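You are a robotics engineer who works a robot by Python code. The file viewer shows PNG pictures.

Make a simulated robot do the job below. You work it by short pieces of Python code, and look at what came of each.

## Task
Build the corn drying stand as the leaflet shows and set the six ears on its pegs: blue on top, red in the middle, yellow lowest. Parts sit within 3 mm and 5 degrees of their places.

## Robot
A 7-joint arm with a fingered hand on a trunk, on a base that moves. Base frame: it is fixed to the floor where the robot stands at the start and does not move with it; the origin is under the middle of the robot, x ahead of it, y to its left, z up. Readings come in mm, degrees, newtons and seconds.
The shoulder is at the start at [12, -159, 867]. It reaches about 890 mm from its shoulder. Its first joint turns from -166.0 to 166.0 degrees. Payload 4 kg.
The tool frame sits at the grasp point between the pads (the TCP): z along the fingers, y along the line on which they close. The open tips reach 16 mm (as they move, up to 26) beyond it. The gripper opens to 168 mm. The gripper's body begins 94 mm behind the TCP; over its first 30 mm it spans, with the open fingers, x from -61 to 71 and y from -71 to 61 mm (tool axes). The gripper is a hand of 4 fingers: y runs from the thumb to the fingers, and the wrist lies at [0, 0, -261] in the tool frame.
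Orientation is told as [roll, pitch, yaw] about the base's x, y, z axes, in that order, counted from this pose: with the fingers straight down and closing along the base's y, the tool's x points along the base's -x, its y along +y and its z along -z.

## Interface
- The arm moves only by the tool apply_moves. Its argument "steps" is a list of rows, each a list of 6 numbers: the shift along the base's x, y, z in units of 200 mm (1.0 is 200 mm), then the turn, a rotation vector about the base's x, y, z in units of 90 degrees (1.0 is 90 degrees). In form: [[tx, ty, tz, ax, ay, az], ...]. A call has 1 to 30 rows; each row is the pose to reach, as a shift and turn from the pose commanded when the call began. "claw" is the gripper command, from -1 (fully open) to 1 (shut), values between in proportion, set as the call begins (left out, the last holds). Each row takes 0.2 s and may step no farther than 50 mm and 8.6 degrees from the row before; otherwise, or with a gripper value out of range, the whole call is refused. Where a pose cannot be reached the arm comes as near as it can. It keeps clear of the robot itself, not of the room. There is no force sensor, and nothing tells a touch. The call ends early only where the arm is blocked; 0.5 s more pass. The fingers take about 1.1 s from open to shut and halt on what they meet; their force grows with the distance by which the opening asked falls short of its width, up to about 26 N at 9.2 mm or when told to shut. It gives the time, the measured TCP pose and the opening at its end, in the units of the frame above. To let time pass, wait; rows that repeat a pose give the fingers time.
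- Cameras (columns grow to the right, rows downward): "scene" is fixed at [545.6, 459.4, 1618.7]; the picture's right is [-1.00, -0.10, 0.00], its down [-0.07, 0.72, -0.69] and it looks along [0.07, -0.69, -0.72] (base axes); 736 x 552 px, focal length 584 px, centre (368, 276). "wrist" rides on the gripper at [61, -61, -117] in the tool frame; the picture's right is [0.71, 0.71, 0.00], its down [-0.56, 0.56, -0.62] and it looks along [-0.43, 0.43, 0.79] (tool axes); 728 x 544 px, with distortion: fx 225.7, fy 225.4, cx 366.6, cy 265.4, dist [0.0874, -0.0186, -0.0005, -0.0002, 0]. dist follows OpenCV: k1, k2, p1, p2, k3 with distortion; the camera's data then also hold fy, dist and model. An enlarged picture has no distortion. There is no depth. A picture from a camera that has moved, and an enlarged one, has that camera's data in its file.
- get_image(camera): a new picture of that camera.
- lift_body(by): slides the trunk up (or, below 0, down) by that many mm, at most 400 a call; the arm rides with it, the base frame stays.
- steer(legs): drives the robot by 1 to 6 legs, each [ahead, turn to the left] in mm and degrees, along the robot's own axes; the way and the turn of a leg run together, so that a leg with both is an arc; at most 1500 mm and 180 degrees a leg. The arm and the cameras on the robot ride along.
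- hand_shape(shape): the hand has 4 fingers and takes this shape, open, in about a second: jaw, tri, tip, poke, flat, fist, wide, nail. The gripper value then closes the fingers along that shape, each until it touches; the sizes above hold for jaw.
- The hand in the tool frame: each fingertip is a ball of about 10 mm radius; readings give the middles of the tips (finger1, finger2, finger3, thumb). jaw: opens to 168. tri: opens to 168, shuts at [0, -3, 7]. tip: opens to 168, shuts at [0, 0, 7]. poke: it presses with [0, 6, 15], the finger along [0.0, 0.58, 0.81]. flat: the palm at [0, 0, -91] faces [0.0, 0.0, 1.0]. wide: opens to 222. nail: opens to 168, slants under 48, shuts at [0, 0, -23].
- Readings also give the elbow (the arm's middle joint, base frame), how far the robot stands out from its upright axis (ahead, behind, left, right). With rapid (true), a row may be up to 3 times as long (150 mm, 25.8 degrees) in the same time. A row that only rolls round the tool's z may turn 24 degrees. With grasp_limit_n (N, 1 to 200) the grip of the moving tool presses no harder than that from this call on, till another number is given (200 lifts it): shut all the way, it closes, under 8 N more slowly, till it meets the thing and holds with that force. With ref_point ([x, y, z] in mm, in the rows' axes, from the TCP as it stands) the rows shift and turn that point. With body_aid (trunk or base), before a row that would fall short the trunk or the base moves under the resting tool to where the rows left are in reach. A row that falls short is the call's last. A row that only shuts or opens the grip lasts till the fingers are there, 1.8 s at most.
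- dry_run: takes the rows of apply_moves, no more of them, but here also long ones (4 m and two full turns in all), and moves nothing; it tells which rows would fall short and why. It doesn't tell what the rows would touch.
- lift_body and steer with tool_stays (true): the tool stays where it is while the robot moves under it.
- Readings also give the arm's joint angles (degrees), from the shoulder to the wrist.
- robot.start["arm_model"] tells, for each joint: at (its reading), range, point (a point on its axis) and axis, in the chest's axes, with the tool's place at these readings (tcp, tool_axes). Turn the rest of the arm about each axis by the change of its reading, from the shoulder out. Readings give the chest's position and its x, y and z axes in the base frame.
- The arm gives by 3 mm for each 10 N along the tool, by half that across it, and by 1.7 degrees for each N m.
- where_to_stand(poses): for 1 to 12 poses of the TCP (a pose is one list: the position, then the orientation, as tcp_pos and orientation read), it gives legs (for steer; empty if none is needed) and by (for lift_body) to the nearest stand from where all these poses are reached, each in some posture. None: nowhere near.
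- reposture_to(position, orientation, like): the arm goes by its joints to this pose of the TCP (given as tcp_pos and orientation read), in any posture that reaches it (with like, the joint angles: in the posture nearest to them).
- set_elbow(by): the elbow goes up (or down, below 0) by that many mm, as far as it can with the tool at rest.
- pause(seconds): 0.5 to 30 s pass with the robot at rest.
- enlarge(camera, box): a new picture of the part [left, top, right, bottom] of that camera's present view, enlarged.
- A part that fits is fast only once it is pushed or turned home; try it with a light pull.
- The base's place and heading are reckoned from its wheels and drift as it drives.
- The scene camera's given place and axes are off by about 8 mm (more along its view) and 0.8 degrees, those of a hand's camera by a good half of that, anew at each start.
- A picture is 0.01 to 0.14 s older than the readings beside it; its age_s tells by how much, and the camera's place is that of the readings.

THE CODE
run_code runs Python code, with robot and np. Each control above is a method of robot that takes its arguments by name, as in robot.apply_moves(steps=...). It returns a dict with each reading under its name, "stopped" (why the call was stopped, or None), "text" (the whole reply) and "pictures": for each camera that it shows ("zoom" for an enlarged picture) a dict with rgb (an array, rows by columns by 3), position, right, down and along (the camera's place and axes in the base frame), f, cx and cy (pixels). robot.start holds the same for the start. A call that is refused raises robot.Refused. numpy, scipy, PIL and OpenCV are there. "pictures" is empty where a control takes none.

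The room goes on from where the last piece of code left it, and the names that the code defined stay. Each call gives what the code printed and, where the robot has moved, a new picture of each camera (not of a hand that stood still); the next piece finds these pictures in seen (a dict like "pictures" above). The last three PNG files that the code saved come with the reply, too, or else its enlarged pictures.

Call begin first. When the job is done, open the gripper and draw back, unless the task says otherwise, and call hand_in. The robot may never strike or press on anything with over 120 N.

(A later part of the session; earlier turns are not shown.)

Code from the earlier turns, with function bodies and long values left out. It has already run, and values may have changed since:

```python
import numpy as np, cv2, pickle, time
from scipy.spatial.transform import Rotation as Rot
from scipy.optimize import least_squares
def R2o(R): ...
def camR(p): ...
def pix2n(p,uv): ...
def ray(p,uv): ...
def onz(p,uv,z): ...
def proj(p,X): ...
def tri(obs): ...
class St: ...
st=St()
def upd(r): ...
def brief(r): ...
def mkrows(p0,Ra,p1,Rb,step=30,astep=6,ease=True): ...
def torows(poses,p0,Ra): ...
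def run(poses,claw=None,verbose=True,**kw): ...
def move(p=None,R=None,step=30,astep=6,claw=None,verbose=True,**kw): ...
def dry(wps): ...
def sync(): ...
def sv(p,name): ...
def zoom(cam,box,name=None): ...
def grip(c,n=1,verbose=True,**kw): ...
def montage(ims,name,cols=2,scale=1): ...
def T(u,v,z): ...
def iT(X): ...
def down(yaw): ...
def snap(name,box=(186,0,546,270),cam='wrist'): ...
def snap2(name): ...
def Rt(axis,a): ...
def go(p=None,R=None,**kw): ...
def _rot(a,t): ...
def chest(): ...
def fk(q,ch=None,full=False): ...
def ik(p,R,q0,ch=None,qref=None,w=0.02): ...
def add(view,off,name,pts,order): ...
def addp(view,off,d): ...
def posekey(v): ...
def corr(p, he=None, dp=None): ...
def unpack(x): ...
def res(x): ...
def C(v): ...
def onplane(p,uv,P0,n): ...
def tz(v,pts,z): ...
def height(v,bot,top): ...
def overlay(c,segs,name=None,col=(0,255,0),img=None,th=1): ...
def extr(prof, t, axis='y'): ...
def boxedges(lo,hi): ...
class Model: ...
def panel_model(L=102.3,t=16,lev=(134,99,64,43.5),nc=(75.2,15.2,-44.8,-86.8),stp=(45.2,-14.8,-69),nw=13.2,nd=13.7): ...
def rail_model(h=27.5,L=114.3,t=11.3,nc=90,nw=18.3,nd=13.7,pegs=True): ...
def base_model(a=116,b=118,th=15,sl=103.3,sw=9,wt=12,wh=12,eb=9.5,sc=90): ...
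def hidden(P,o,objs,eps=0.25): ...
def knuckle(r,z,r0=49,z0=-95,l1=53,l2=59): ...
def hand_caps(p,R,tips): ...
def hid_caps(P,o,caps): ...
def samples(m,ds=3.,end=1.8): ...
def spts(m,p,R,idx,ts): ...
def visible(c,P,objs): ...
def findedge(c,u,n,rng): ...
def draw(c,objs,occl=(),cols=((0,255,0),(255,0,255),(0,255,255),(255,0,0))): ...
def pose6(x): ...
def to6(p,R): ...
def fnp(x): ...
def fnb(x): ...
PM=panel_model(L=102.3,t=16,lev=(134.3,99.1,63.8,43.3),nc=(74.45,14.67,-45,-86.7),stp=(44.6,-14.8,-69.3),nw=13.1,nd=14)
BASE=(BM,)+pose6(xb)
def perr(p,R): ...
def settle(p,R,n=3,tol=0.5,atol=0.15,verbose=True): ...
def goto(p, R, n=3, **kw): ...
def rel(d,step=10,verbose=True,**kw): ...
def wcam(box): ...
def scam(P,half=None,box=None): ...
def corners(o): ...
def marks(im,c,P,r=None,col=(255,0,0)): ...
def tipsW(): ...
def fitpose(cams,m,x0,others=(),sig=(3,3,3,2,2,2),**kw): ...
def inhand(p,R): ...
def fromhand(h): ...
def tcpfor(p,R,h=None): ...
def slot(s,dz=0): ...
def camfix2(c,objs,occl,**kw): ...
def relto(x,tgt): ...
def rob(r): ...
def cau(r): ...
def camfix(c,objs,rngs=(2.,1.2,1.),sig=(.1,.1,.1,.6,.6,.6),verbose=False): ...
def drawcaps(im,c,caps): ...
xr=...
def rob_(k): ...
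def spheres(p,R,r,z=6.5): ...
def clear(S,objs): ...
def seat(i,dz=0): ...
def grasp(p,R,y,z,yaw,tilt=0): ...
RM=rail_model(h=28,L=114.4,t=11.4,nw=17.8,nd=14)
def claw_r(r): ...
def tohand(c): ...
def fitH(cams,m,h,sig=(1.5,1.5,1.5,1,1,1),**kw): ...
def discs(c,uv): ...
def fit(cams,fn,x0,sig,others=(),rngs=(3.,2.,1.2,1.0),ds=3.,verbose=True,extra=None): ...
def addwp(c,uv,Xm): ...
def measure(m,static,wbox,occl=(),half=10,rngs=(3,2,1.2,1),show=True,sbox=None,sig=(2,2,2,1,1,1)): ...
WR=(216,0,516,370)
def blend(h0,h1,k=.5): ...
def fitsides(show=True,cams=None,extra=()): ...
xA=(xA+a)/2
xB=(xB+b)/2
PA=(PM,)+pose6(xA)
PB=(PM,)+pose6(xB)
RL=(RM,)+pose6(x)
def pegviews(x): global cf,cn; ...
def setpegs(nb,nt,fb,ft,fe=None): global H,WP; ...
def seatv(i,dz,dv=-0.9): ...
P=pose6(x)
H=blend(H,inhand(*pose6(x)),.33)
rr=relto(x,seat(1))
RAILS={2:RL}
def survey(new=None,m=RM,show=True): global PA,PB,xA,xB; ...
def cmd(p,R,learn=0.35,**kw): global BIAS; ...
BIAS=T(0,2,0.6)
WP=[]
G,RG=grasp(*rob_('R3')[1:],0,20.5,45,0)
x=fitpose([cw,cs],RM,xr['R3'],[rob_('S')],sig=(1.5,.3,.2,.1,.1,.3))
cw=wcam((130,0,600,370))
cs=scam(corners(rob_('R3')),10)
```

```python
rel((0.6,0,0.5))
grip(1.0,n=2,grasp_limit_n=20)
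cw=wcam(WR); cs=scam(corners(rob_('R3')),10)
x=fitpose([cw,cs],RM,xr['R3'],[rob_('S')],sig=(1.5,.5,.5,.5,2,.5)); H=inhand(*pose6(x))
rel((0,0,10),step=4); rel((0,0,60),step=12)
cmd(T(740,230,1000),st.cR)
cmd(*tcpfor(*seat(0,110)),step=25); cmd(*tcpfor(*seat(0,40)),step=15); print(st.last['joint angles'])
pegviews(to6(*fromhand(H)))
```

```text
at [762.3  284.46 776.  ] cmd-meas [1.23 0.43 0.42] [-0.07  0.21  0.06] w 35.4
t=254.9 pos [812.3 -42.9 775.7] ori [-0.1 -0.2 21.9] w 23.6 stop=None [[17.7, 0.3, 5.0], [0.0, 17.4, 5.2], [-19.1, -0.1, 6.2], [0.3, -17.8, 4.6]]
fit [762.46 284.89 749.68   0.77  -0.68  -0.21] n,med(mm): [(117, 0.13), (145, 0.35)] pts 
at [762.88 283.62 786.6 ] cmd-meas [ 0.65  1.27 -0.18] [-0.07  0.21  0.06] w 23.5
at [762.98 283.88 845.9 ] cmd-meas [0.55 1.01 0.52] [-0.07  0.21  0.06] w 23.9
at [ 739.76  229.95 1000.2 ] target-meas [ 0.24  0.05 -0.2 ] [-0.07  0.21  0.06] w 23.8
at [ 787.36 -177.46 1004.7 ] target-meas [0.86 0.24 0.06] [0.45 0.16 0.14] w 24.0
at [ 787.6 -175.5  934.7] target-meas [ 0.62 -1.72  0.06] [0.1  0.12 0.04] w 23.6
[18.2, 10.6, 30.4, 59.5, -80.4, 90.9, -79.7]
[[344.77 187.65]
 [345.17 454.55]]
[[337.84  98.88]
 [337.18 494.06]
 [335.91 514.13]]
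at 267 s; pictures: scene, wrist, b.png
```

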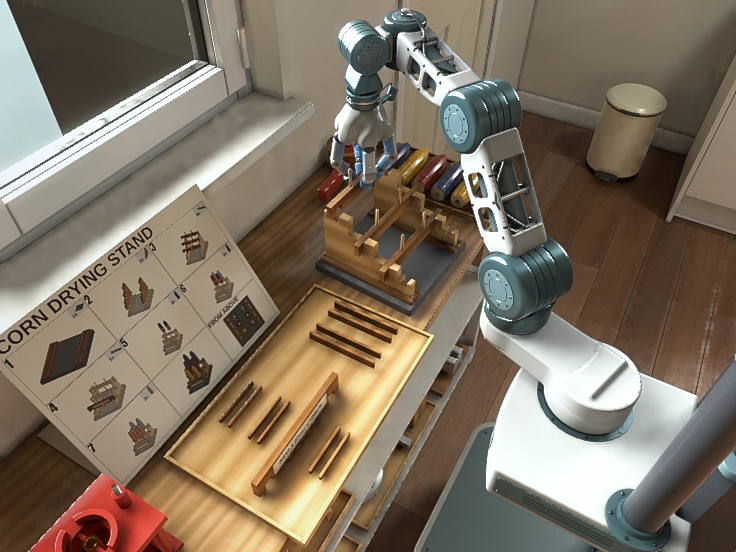

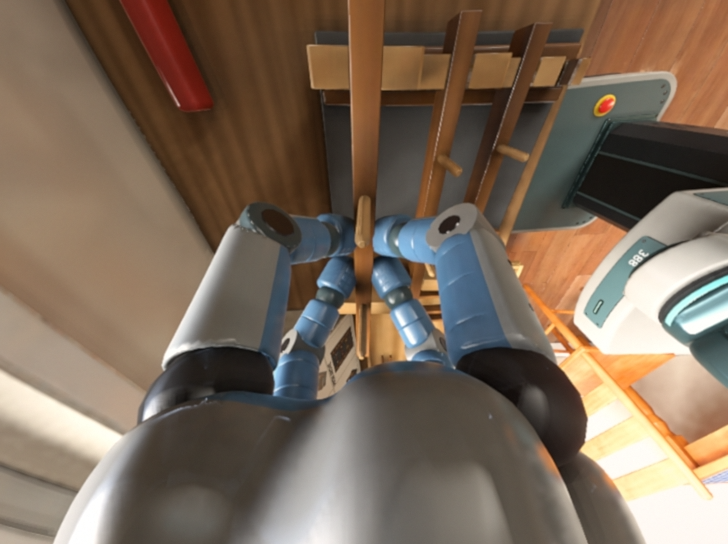

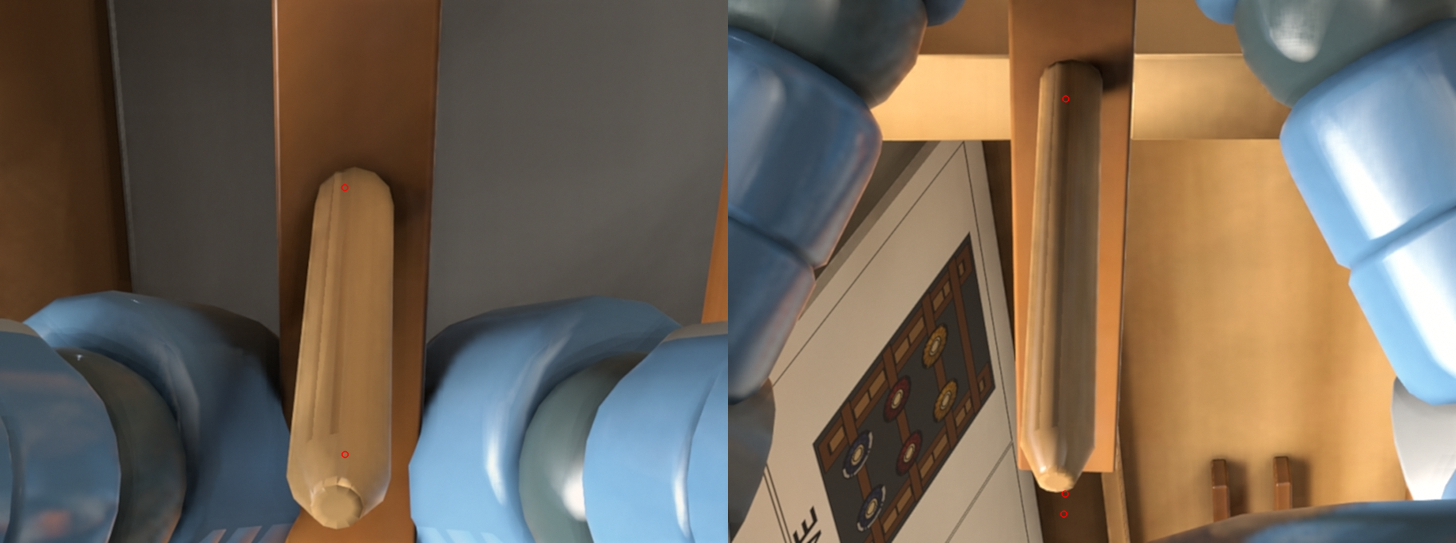

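```python
setpegs((355,205),(337,506),(1071,80),(1056,479),(1067,470))
x=measure(RM,[PA,PB]+list(RAILS.values()),WR,[BASE],half=14); print('rel',relto(x,seat(0)))
H=inhand(*pose6(x))
dry([tcpfor(*seatv(0,d,0)) for d in (30,18,10,0,70)]);
```

```text
peg fit [-1.49 -0.48 -0.84 -2.64  1.73 -0.2 ] [-0.02 -0.07 -0.02 -0.    0.03  0.2   0.03 -0.06 -0.04 -0.05]
fit [ 786.47 -177.59  910.02   -3.06    1.11   -4.52] n,med(mm): [(116, 0.17), (105, 0.56)] pts [-0.17 -0.74  0.14  0.01 -0.27  0.4   0.06  0.72 -0.42  0.26]
wrist fix [-0.01  0.01 -0.02] [-0.15  0.13  0.22] scene fix [0.65 0.02 0.07] pred [ 786.25 -175.94  907.84   -2.73    1.61   -4.44]
rel [-1.84 -0.48 41.28 -3.06  1.11 -0.37]
every row is in reach
fingertips at the last pose, as now bent (base frame): [[636.0, -483.0, 957.0], [647.0, -461.0, 958.0], [670.0, -472.0, 958.0], [658.0, -495.0, 959.0]]
at 267 s; pictures: scene, wrist, a.png
```

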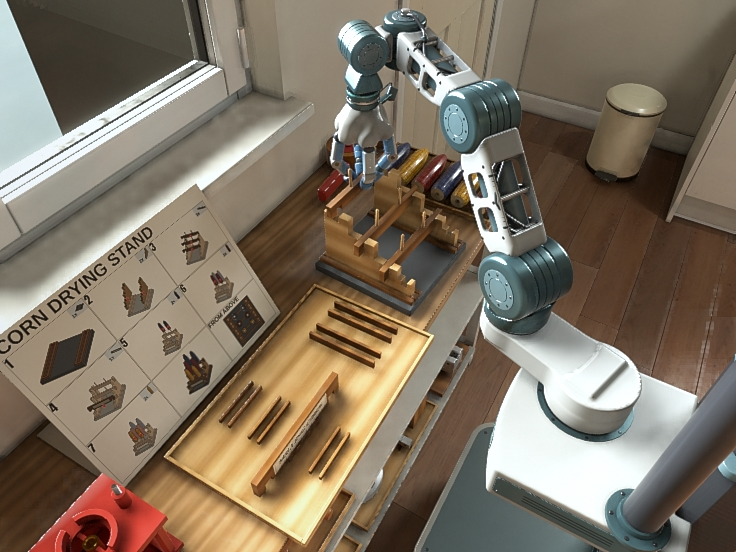

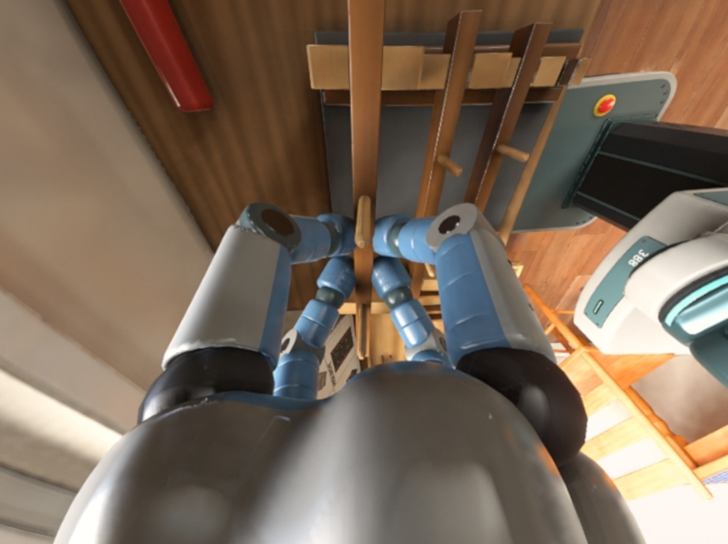

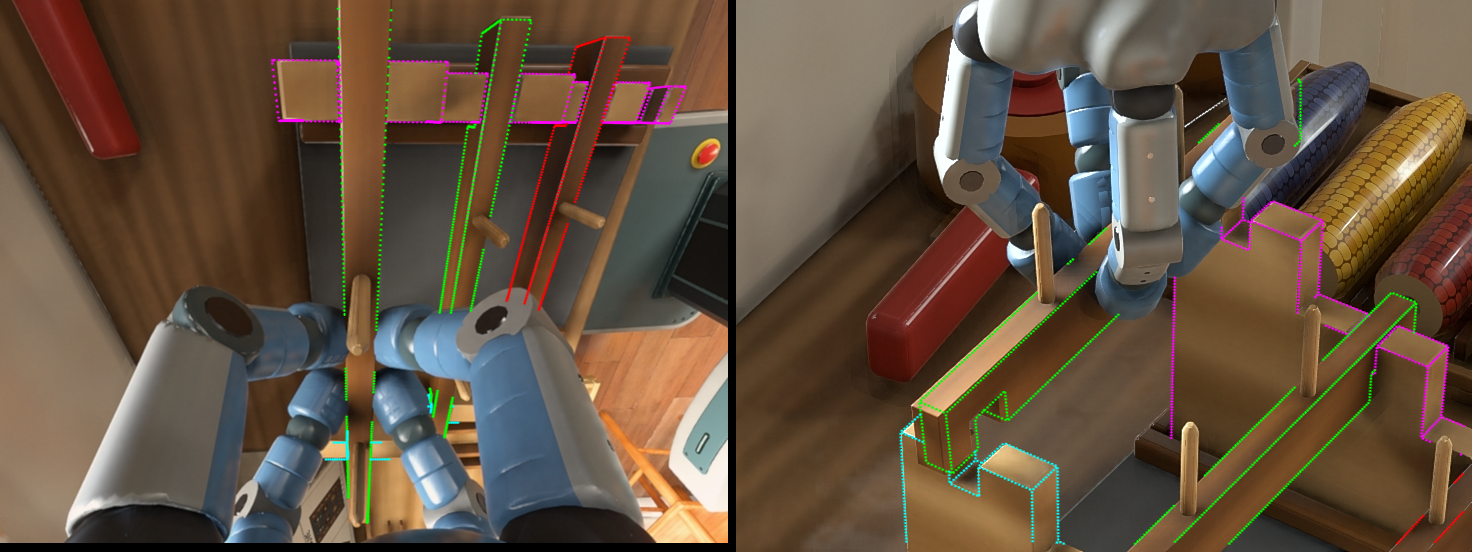

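```python
P=pose6(x); cz=scam([P[0]+P[1]@[0,80,20]],28)
sv(draw(cz,[PB],[(RM,)+P]),'a.png')
print(proj(cz,[P[0]+P[1]@q for q in ([5.7,114.4,28],[-5.7,114.4,28],[-5.7,114.4,0],[0,42,28],[0,42,68])]))
```

```text
[[240.71 336.16]
 [288.72 357.08]
 [300.34 467.48]
 [485.02 141.16]
 [473.54 -23.56]]
at 267 s; pictures: a.png
```

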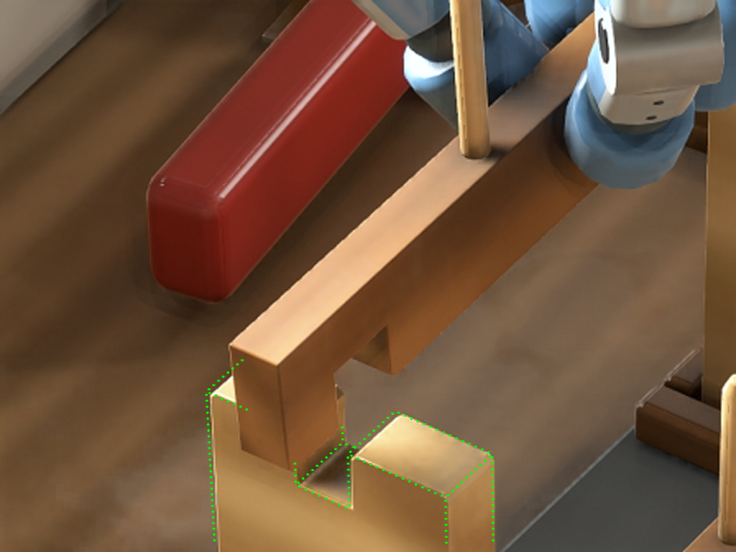

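```python
def ptsfit(sobs):
    global H
    c=tohand(cn); h=H
    def f(x):
        p=h[0]+h[1]@x[:3]; R=h[1]@Rot.from_rotvec(x[3:],degrees=True).as_matrix(); r=[]
        for n,X in WP:
            q=(p+R@X-c['position'])@camR(c); r+=list((q[:2]/q[2]-n[:2])*q[2]/.3)
        for cc,uv,X in sobs:
            cc=tohand(cc); n=pix2n(cc,[uv])[0]; q=(p+R@X-cc['position'])@camR(cc); r+=list((q[:2]/q[2]-n[:2])*q[2]/.4)
        return np.r_[r,x/[5,5,5,5,10,3]]
    s=least_squares(f,np.zeros(6)); print('pts fit',s.x,s.fun[:-6]*.3)
    H=(h[0]+h[1]@s.x[:3],h[1]@Rot.from_rotvec(s.x[3:],degrees=True).as_matrix())
ptsfit([(cz,(229,344),(5.7,114.4,28)),(cz,(278,365),(-5.7,114.4,28)),(cz,(290,475),(-5.7,114.4,0)),(cz,(476,150),(0,42,28))])
ST=[PA,PB]+list(RAILS.values())
x=measure(RM,ST,WR,[BASE],half=14,rngs=(1.5,1.2,1)); print('rel',relto(x,seat(0)))
H=inhand(*pose6(x))
cmd(*tcpfor(*seatv(0,36,-0.3)),step=5,astep=1.5)
x=measure(RM,ST,WR,[BASE],half=14,rngs=(2,1.2,1)); print('rel',relto(x,seat(0))); print(st.last['joint angles'])
```

```text
pts fit [ 0.28  2.04 -2.17  0.52 -0.06 -0.14] [-0.15  0.02  0.24 -0.06 -0.48  0.38 -0.09  0.03 -0.87  0.33  0.62  0.13  0.46  0.14  0.31  0.27  0.41  0.38]
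fit [ 786.43 -177.58  909.96   -3.07    1.06   -4.51] n,med(mm): [(116, 0.17), (105, 0.66)] pts [-0.18 -0.73  0.17  0.03 -0.27  0.39  0.09  0.71 -0.41  0.24]
wrist fix [-0.01  0.01 -0.01] [-0.21  0.15  0.17] scene fix [0.65 0.02 0.07] pred [ 786.86 -175.7   907.74   -2.55    1.04   -4.67]
rel [-1.88 -0.47 41.22 -3.07  1.06 -0.35]
at [ 789.44 -177.21  930.6 ] target-meas [-0.52  0.46 -1.02] [ 0.18  0.51 -0.07] w 23.8
fit [ 788.29 -176.66  904.48    0.     -0.22   -4.19] n,med(mm): [(111, 0.19), (110, 0.55)] pts [-0.16 -0.54  0.17  0.01 -0.28  0.36  0.05  0.51 -0.46  0.22]
wrist fix [ 0.04 -0.03 -0.02] [-0.01  0.6   0.07] scene fix [0.67 0.03 0.07] pred [ 789.05 -178.08  905.76   -0.15   -0.52   -4.08]
rel [-0.09  0.58 35.74  0.   -0.22 -0.04]
[13.9, 19.0, 31.2, 59.2, -83.6, 87.6, -81.0]
at 268 s; pictures: scene, wrist, a.png
```

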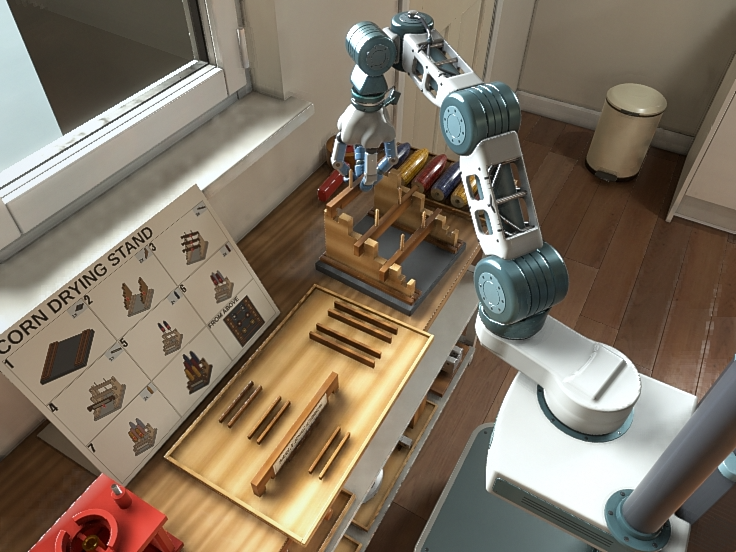

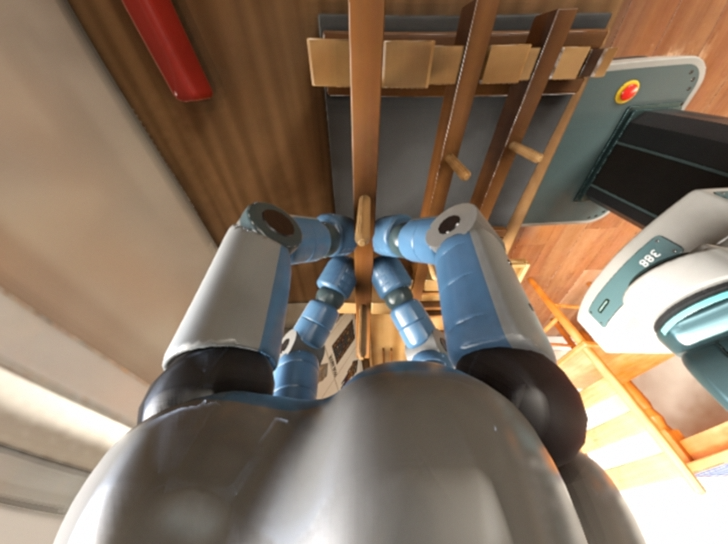

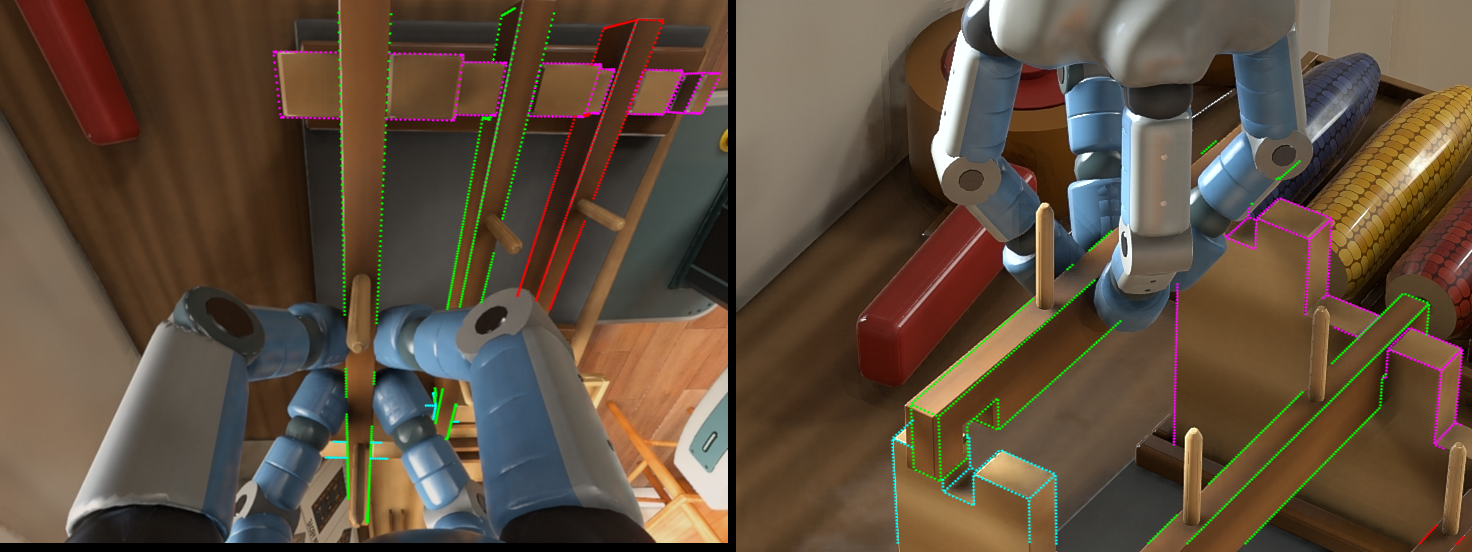

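```python
def measure2(m,static,wbox,occl=(),half=10,rngs=(3,2,1.2,1),show=True,sig=(3,3,3,2,2,1),x0=None):
    xp=to6(*fromhand(H)) if x0 is None else x0; held=(m,)+pose6(xp)
    cw=wcam(wbox); cs=scam(corners(held),half)
    cw2,dw=camfix2(cw,static,[held]+list(occl)); cs2,dsn=camfix2(cs,static,[held]+list(occl),sig=(.003,.003,.003,1,1,1))
    def extra(p,R):
        r=[]
        for n,X in WP:
            q=(p+R@X-cw2['position'])@camR(cw2); r+=list((q[:2]/q[2]-n[:2])*q[2]/np.linalg.norm(n))
        return np.array(r)*0.6
    x=fitpose([cs2],m,xp,list(static)+list(occl),rngs=rngs,sig=sig,extra=extra,ds=2.)
    print('wrist fix',iT(dw[:3]),iT(dw[3:]),'scene fix',iT(dsn[3:]),'pred',xp)
    if show: montage([draw(c,[(m,)+pose6(x)]+list(static),occl) for c in (cw2,cs2)],'a.png')
    return x
x0=x+[0.5,2,-1.5,0.5,0,0]
x=measure2(RM,ST,WR,[BASE],half=14,x0=x0); print('rel',relto(x,seat(0)))
pegviews(x)
```

```text
fit [ 788.8  -175.78  903.82    0.38   -0.53   -4.52] n,med(mm): [(184, 0.18)] pts [-0.13 -0.15  0.2  -0.08 -0.5   0.32 -0.16  0.24 -0.83  0.39]
wrist fix [ 0.04 -0.03 -0.02] [-0.03  0.61  0.05] scene fix [0.67 0.04 0.09] pred [ 788.79 -174.66  902.98    0.5    -0.22   -4.19]
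rel [ 0.36  1.5  35.07  0.38 -0.53 -0.37]
[[351.9  210.79]
 [343.48 514.27]]
[[333.96  91.68]
 [324.45 490.68]
 [326.46 480.29]]
at 268 s; pictures: a.png, b.png
```

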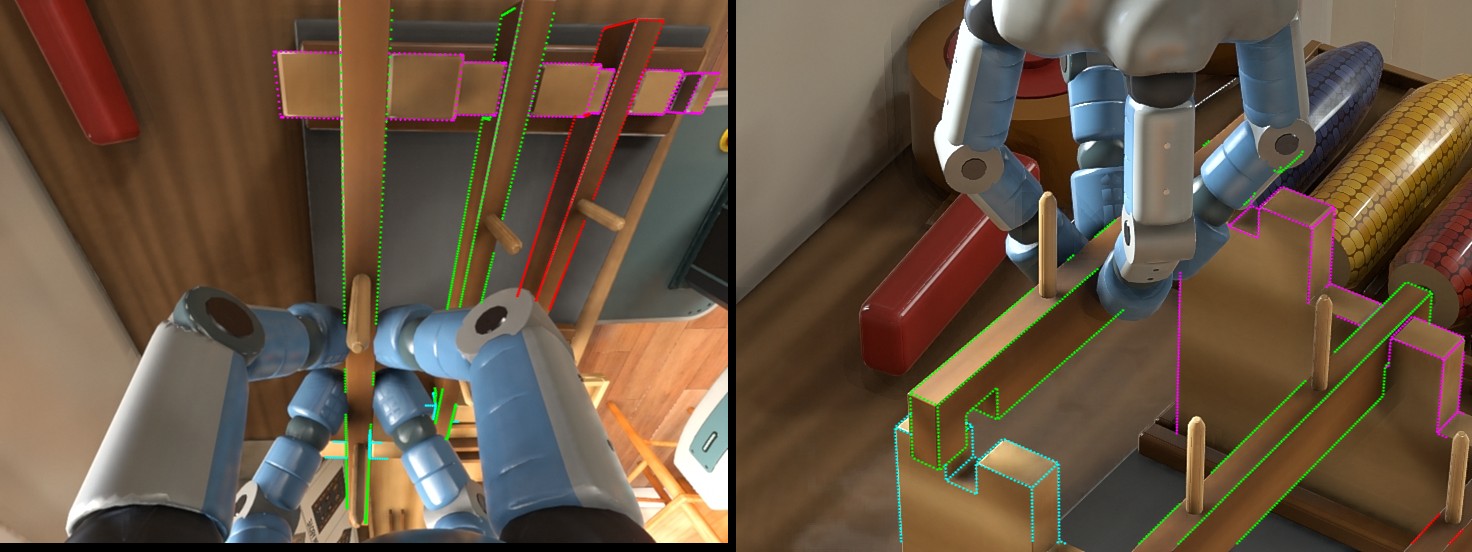

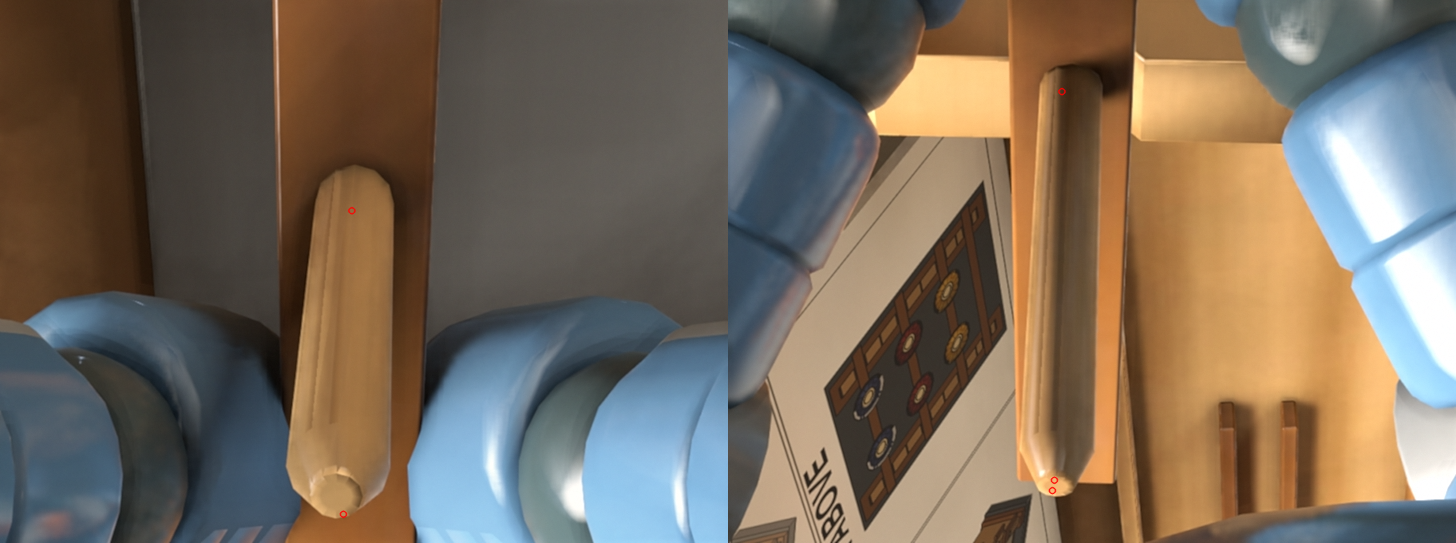

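```python
H=inhand(*pose6(x)); h_=H
setpegs((355,203),(337,495),(1071,84),(1056,484),(1067,481)); H=h_
x=measure2(RM,ST,WR,[BASE],half=14,show=False); print('rel',relto(x,seat(0))); H=inhand(*pose6(x))
cmd(*tcpfor(*seatv(0,30,0)),step=3)
x=measure2(RM,ST,WR,[BASE],half=14,show=False); rr=relto(x,seat(0)); print('rel',rr); H=blend(H,inhand(*pose6(x)))
cmd(*tcpfor(*seatv(0,18,0)),step=4)
x=measure2(RM,ST,WR,[BASE],half=14); rr=relto(x,seat(0)); print('rel',rr); H=blend(H,inhand(*pose6(x)),.4)
P=pose6(x); sv(scam([P[0]+P[1]@[0,90,10]],22),'b.png'); print(st.last['joint angles'])
```

```text
peg fit [-0.96 -0.15 -0.61  0.4   0.86  0.47] [-0.02 -0.12 -0.02  0.03  0.03  0.27  0.03 -0.1  -0.04 -0.07]
fit [ 788.86 -175.23  903.62    0.92   -0.56   -4.32] n,med(mm): [(186, 0.12)] pts [-0.21 -0.05  0.14  0.04 -0.41  0.3  -0.06  0.1  -0.6   0.19]
wrist fix [ 0.04 -0.03 -0.02] [-0.02  0.6   0.06] scene fix [0.67 0.04 0.09] pred [ 788.8  -175.78  903.82    0.38   -0.53   -4.52]
rel [ 0.38  2.05 34.88  0.92 -0.56 -0.17]
at [ 789.38 -178.33  924.4 ] target-meas [-0.16 -0.49  1.34] [-0.19  0.16  0.27] w 23.9
fit [ 788.96 -176.5   899.46    0.34   -0.05   -4.2 ] n,med(mm): [(189, 0.11)] pts [-0.11  0.07  0.09  0.02 -0.24  0.23 -0.04 -0.08 -0.4   0.1 ]
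wrist fix [ 0.04  0.   -0.01] [-0.18  0.72 -0.14] scene fix [0.68 0.06 0.11] pred [ 788.59 -176.66  897.4     0.21   -0.15   -4.43]
rel [ 0.56  0.79 30.72  0.34 -0.05 -0.05]
at [ 790.89 -180.29  914.5 ] target-meas [-1.88  1.42 -1.79] [-0.04  0.32  0.07] w 23.9
fit [ 789.94 -178.24  888.98   -0.13   -0.58   -4.33] n,med(mm): [(188, 0.14)] pts [-0.19  0.01  0.1   0.03 -0.38  0.29 -0.09  0.05 -0.58  0.18]
wrist fix [ 0.   -0.03 -0.01] [-0.12  0.02 -0.01] scene fix [0.7  0.11 0.14] pred [ 790.37 -178.65  888.52    0.06   -0.32   -4.22]
rel [ 1.68 -0.87 20.24 -0.13 -0.58 -0.17]
[-7.4, 47.3, 37.1, 53.0, -80.1, 88.4, -91.5]
at 271 s; pictures: scene, wrist, a.png, b.png
```

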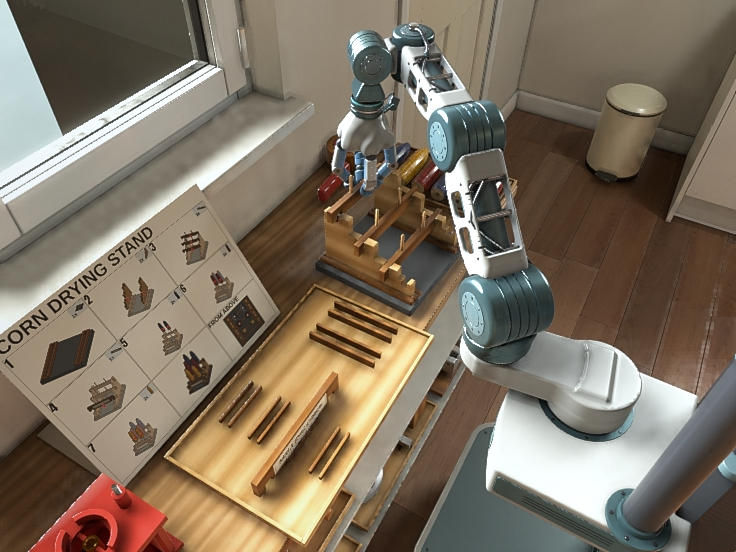

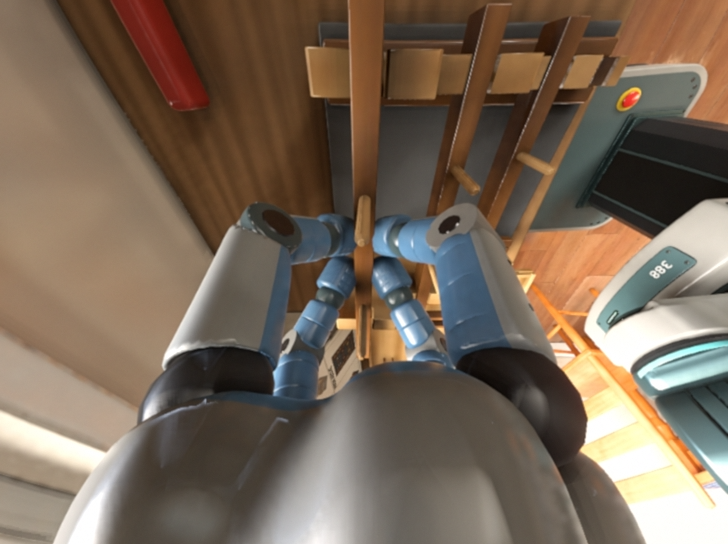

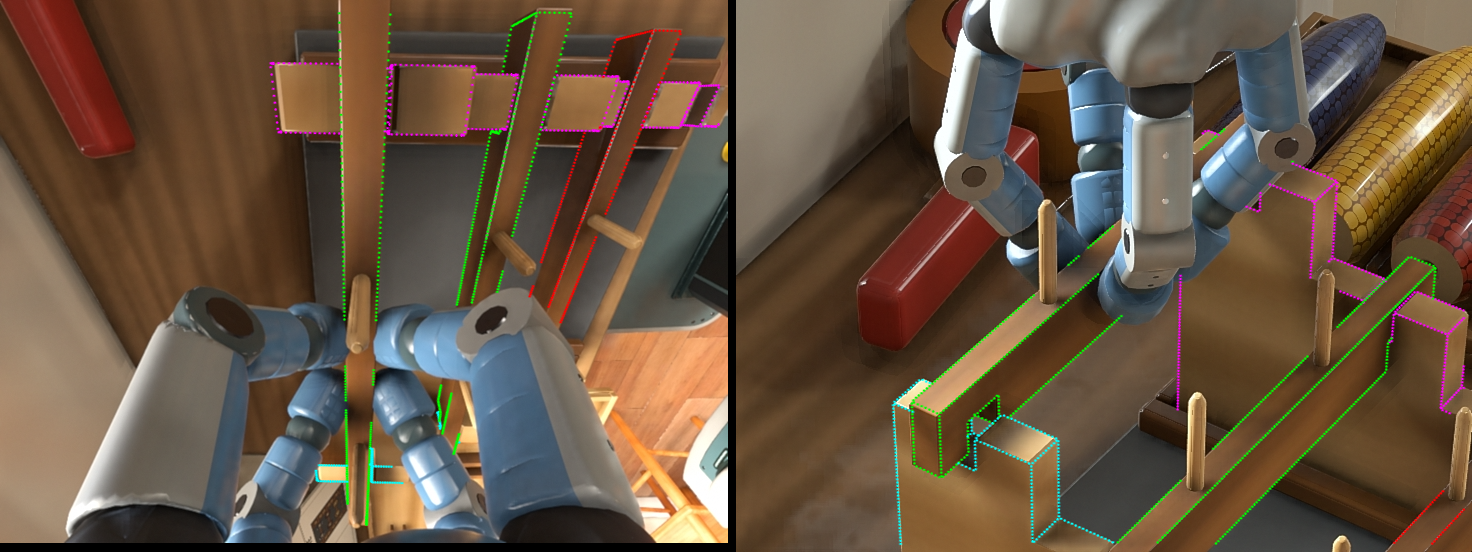

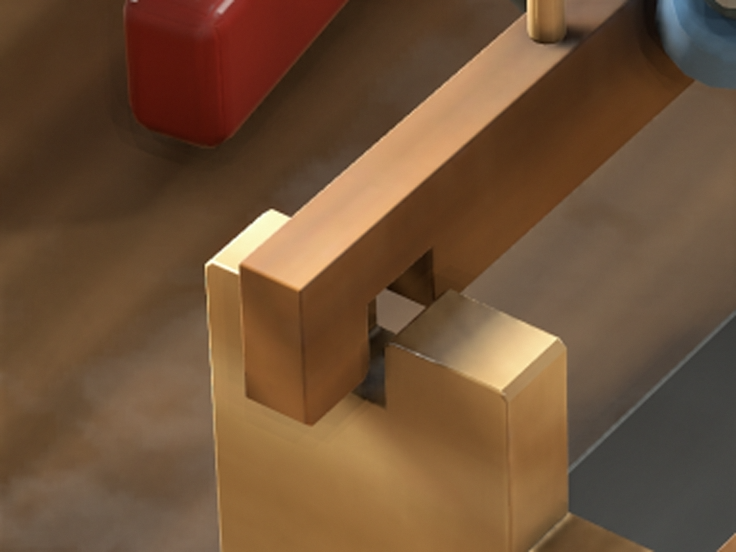

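```python
def trunk(by):
    r=upd(robot.lift_body(by=float(by))); st.cp=st.cp+[0,0,by]; print('trunk',iT(st.p),'cmd-meas',iT(st.cp-st.p),r['stopped']); return r
for k in range(5):
    R=seat(0)[1]; d=iT(R@np.array([-rr[0],-rr[1],0]))*(0.8 if k==0 else 0.4)
    rel(d)
    x=measure2(RM,ST,WR,[BASE],half=14); rr=relto(x,seat(0)); print('rel',rr); H=blend(H,inhand(*pose6(x)),.4)
    if abs(rr[0])<0.6 and abs(rr[1])<0.7: break
assert abs(rr[0])<0.9 and abs(rr[1])<1
trunk(-(rr[2]-10))
x=measure2(RM,ST,WR,[BASE],half=14); rr=relto(x,seat(0)); print('rel',rr)
sv(scam([P[0]+P[1]@[0,90,10]],22),'b.png'); fitsides(False,extra=[(RM,)+fromhand(H)]+list(RAILS.values()));
```

```text
at [ 787.91 -178.2   913.9 ] cmd-meas [ 0.25  0.91 -0.27] [ 0.03  0.39 -0.03] w 23.9
fit [ 789.09 -177.49  888.47   -0.1    -0.34   -4.1 ] n,med(mm): [(185, 0.09)] pts [-0.12  0.04  0.12  0.01 -0.31  0.27 -0.07 -0.02 -0.51  0.16]
wrist fix [ 0.01  0.01 -0.  ] [-0.64 -0.19 -0.01] scene fix [0.57 0.11 0.3 ] pred [ 787.25 -176.43  888.1    -0.08   -0.49   -4.17]
rel [ 0.77 -0.18 19.73 -0.1  -0.34  0.05]
at [ 787.87 -178.11  912.9 ] cmd-meas [-0.01  0.91  0.73] [-0.04  0.32 -0.03] w 24.1
fit [ 788.21 -178.39  888.4    -0.27   -0.66   -4.22] n,med(mm): [(176, 0.15)] pts [-0.21 -0.14  0.09  0.04 -0.36  0.29 -0.06  0.16 -0.52  0.17]
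wrist fix [ 0.04 -0.09 -0.05] [ 0.37  0.13 -0.07] scene fix [0.54 0.11 0.34] pred [ 787.91 -176.73  887.25   -0.02   -0.36   -4.14]
rel [-0.04 -1.15 19.66 -0.27 -0.66 -0.07]
at [ 787.89 -177.66  912.9 ] cmd-meas [0.01 0.92 0.73] [-0.04  0.32 -0.03] w 24.1
fit [ 788.14 -177.63  888.5    -0.27   -0.71   -4.18] n,med(mm): [(181, 0.15)] pts [-0.22 -0.16  0.1   0.04 -0.38  0.29 -0.06  0.19 -0.55  0.17]
wrist fix [ 0.04 -0.08 -0.04] [ 0.31  0.48 -0.03] scene fix [0.69 0.13 0.09] pred [ 788.06 -176.95  887.71   -0.12   -0.48   -4.17]
rel [-0.17 -0.4  19.76 -0.27 -0.71 -0.02]
trunk [ 787.38 -178.76  903.3 ] cmd-meas [0.52 2.02 0.57] None
fit [ 788.39 -178.36  878.11   -0.3    -0.41   -4.18] n,med(mm): [(163, 0.13)] pts [-0.19 -0.13  0.09  0.05 -0.33  0.27 -0.05  0.15 -0.48  0.13]
wrist fix [0.09 0.03 0.  ] [-0.77  0.27  0.57] scene fix [0.5  0.11 0.36] pred [ 787.61 -178.35  878.43   -0.25   -0.64   -4.18]
rel [ 0.14 -1.1   9.37 -0.3  -0.41 -0.02]
A [-1.05 -0.66 -0.54 -0.24  0.25 -0.02] B [ 0.34 -0.05 -0.91  0.45  0.53  0.03]
at 274 s; pictures: scene, wrist, a.png, b.png
```

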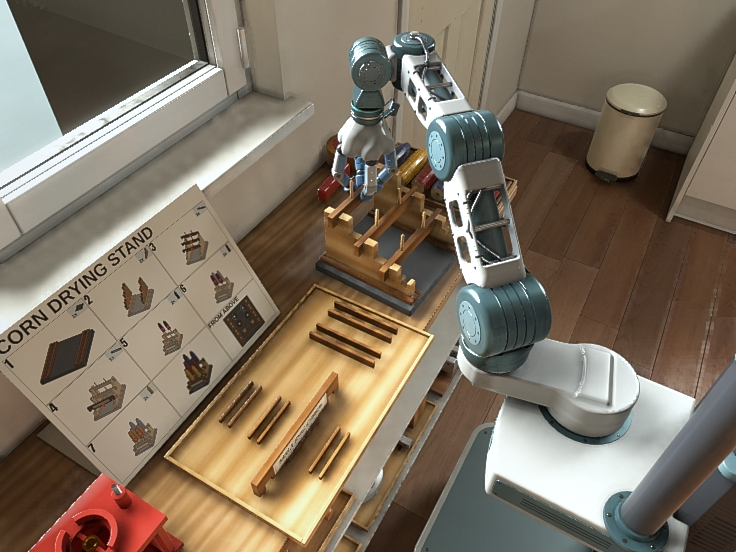

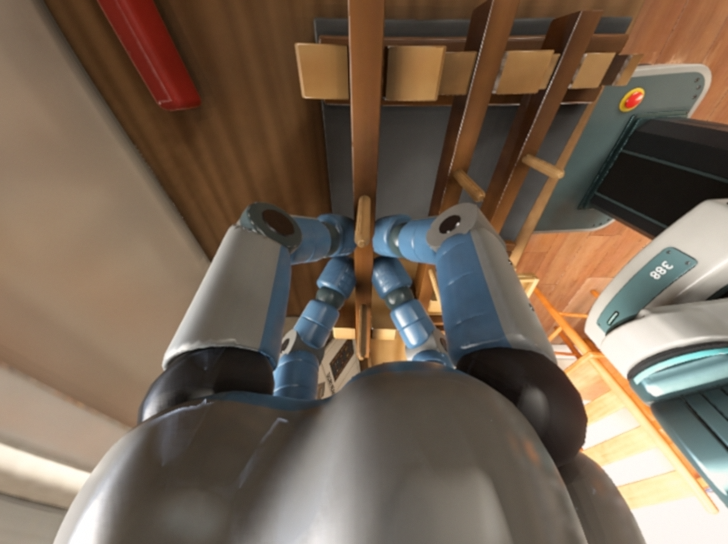

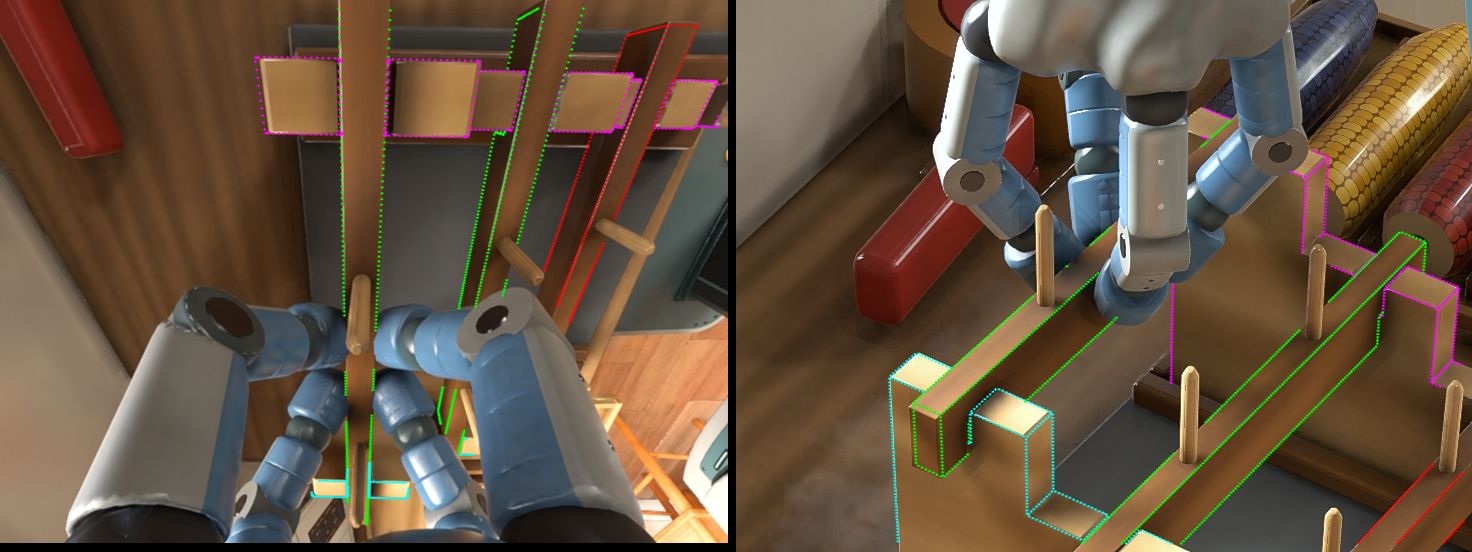

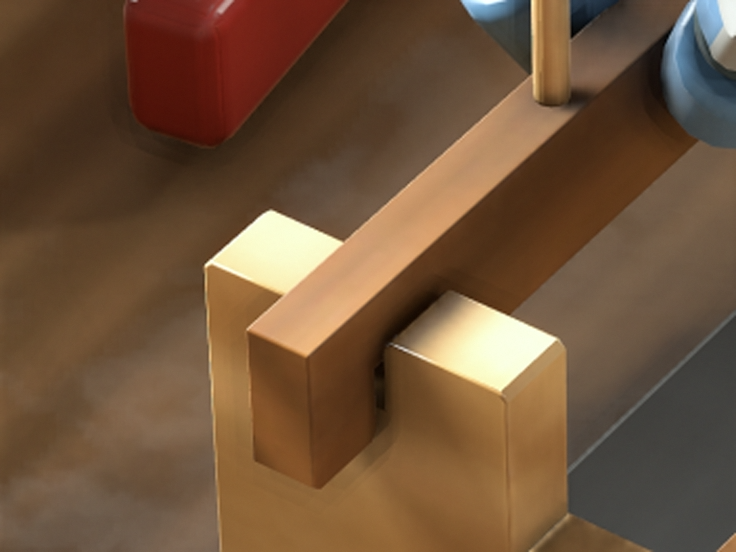

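```python
trunk(-9)
x=measure2(RM,ST,WR,[BASE],half=14,show=False); rr=relto(x,seat(0)); print('rel',rr)
assert rr[2]<2.5
grip(claw_r(22),n=2); grip(claw_r(28),n=2)
trunk(30); trunk(85); print(st.last['joint angles'],st.last['trunk travel left (down, up)'])
cmd(T(710,-150,1010),down(41)); print(st.last['joint angles'])
survey(0)
```

```text
trunk [ 789.66 -179.73  895.9 ] cmd-meas [-1.76  2.99 -1.03] None
fit [ 788.7  -177.71  869.34   -0.12   -0.57   -4.12] n,med(mm): [(165, 0.15)] pts [-0.22  0.07  0.1   0.09 -0.33  0.25 -0.02 -0.01 -0.47  0.07]
wrist fix [ 0.06  0.04 -0.04] [-0.53  0.21  0.65] scene fix [0.54 0.12 0.33] pred [ 789.89 -179.32  871.03   -0.25   -0.64   -4.18]
rel [ 0.4  -0.44  0.6  -0.12 -0.57  0.04]
t=275.5 pos [ 652.7 -479.4  896. ] ori [ 0.  -1.6 18.4] w 26.6 stop=None [[19.1, -0.1, 4.6], [0.4, 19.1, 5.8], [-20.8, -0.1, 6.2], [0.2, -19.4, 5.3]]
t=276.4 pos [ 652.7 -479.5  895.4] ori [ 0.1 -1.6 18.4] w 38.5 stop=None [[29.1, -0.3, 6.8], [0.5, 28.4, 5.5], [-29.2, 0.7, 5.3], [-0.4, -28.4, 7.6]]
trunk [ 789.8  -178.04  924.7 ] cmd-meas [-1.9   1.29  0.17] None
trunk [ 789.11 -179.21 1008.1 ] cmd-meas [-1.21  2.47  1.77] None
[-11.5, 52.2, 37.4, 52.7, -76.4, 88.4, -96.0] [-531.0, 59.0]
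at [ 710.73 -151.68 1011.  ] target-meas [-0.73  1.68 -1.  ] [-0.34  0.24 -0.4 ] w 38.0
[-43.9, 92.5, 38.4, 51.6, -75.2, 89.7, -104.7]
[ 0.05 -0.08  0.01] [ 0.39  0.27 -0.21] [ 0.61 -0.03  0.19]
A [-0.99  0.44  0.03  0.23  0.23 -0.04] B [ 0.06  0.57 -0.28  0.3   0.23  0.23]
rail 2 [-0.32  0.57  0.51  0.11 -0.15  0.03]
rail 1 [-0.63  1.12  1.2   0.02  0.72  0.2 ]
rail 0 [-0.54  0.2   1.54 -0.33  0.   -0.08]
at 280 s; pictures: scene, wrist, a.png
```

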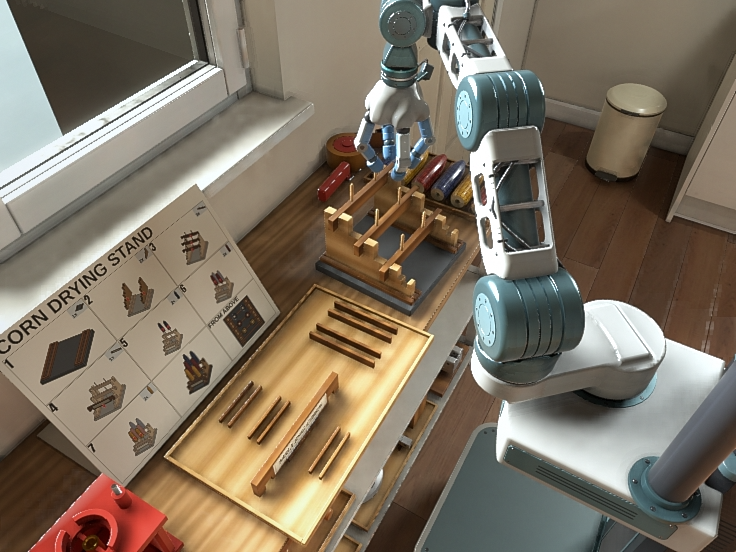

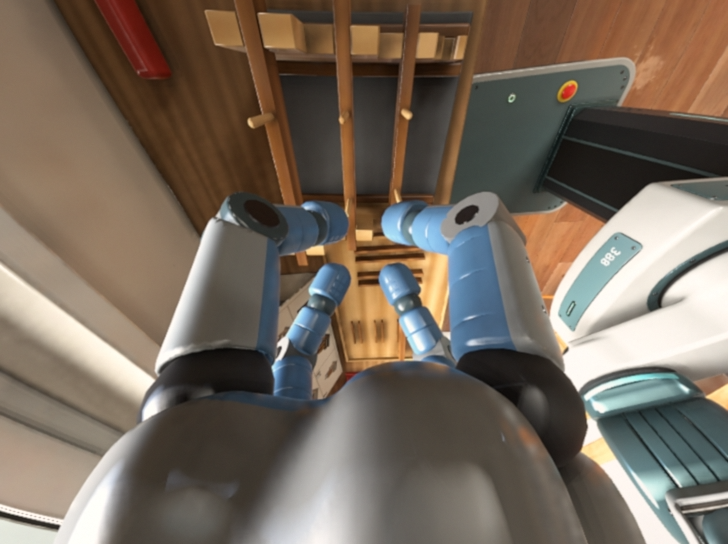

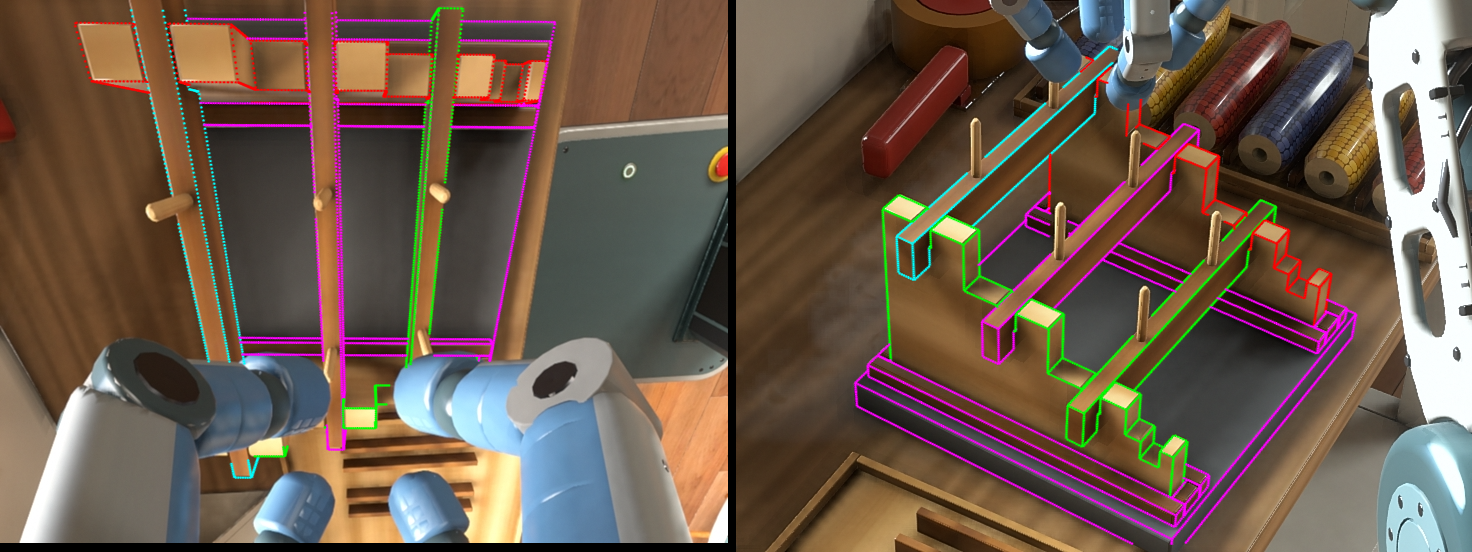

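```python
def repost(p,R,q0,w=0.02):
    qq,e=ik(np.array(p),R,q0,w=w); print('ik',qq,e)
    r=upd(robot.reposture_to(position=list(map(float,p)),orientation=list(map(float,R2o(R))),like=list(map(float,qq)))); st.cp,st.cR=np.array(p,float),R
    print(brief(r),r['joint angles'],iT(st.cp-st.p)); return r
cmd(T(660,0,1040),down(41))
repost(T(640,120,1040),down(45),[20,-45,0,100,0,80,-110]); BIAS=np.zeros(3)
for z in (33,35,36):
  for y in (0,20,26,32,38,-26,-32):
    print(z,y,[clear(spheres(*grasp(*seat(3,1),y,z,45,0),r),[RAILS[2],PA,PB]) for r in (18,21,24)])
sv(scam(corners(rob_('S')),6),'a.png')
```

```text
at [ 660.61   -0.31 1039.3 ] target-meas [-0.61  0.31  0.7 ] [-0.05  0.36  0.1 ] w 38.0
ik [ 15.65 -51.99  -9.91 109.41  -0.06  80.49 -98.51] 0.003839704240143899
t=287.4 pos [ 635.5 -144.3 1040.1] ori [ 0.1  0.  21.5] w 38.0 stop=None [13.6, -48.7, -11.1, 111.3, -1.0, 79.8, -98.7] [-0.33 -1.07 -0.1 ]
33 0 [[-12.2, 43.5, 43.9], [-13.5, 41.5, 42.0], [-13.5, 39.0, 39.5]]
33 20 [[-3.7, 60.4, 26.4], [-3.0, 58.4, 24.7], [-2.8, 56.0, 22.9]]
33 26 [[1.4, 65.8, 20.9], [0.3, 63.7, 19.1], [-1.5, 61.3, 17.4]]
33 32 [[2.2, 71.2, 15.4], [0.3, 69.2, 13.7], [-1.5, 66.8, 12.1]]
33 38 [[2.2, 76.8, 10.2], [0.3, 74.7, 8.7], [-1.5, 72.3, 6.8]]
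33 -26 [[2.3, 20.6, 66.2], [0.4, 18.8, 64.2], [-1.4, 17.1, 61.8]]
33 -32 [[2.3, 15.1, 71.6], [0.4, 13.4, 69.7], [-1.4, 11.8, 67.3]]
35 0 [[-12.2, 44.2, 44.7], [-13.5, 41.6, 42.0], [-13.5, 39.1, 39.5]]
35 20 [[-3.7, 61.0, 27.2], [-3.0, 58.4, 25.4], [-2.8, 56.0, 23.7]]
35 26 [[1.4, 66.3, 21.7], [0.9, 63.8, 19.9], [-1.2, 61.4, 18.3]]
35 32 [[2.9, 71.7, 16.4], [0.9, 69.2, 14.7], [-1.2, 66.8, 13.1]]
35 38 [[2.9, 77.2, 11.1], [0.9, 74.7, 9.2], [-1.2, 72.4, 7.2]]
35 -26 [[2.4, 21.4, 66.8], [0.9, 19.7, 64.2], [-1.1, 18.0, 61.8]]
35 -32 [[3.0, 16.1, 72.2], [0.9, 14.4, 69.7], [-1.1, 12.9, 67.3]]
36 0 [[-12.2, 44.3, 44.7], [-13.5, 41.6, 42.1], [-13.5, 39.1, 39.6]]
36 20 [[-3.7, 61.0, 27.6], [-3.0, 58.4, 25.8], [-2.8, 56.0, 24.1]]
36 26 [[1.4, 66.3, 22.1], [0.9, 63.8, 20.4], [-1.2, 61.4, 18.8]]
36 32 [[3.0, 71.7, 16.9], [0.9, 69.2, 15.2], [-1.2, 66.9, 13.2]]
36 38 [[3.0, 77.2, 11.3], [0.9, 74.7, 9.3], [-1.2, 72.4, 7.2]]
36 -26 [[2.4, 21.9, 66.8], [0.9, 20.1, 64.3], [-1.1, 18.5, 61.9]]
36 -32 [[3.0, 16.6, 72.2], [0.9, 15.0, 69.7], [-1.1, 13.1, 67.3]]
at 287 s; pictures: scene, wrist, a.png
```

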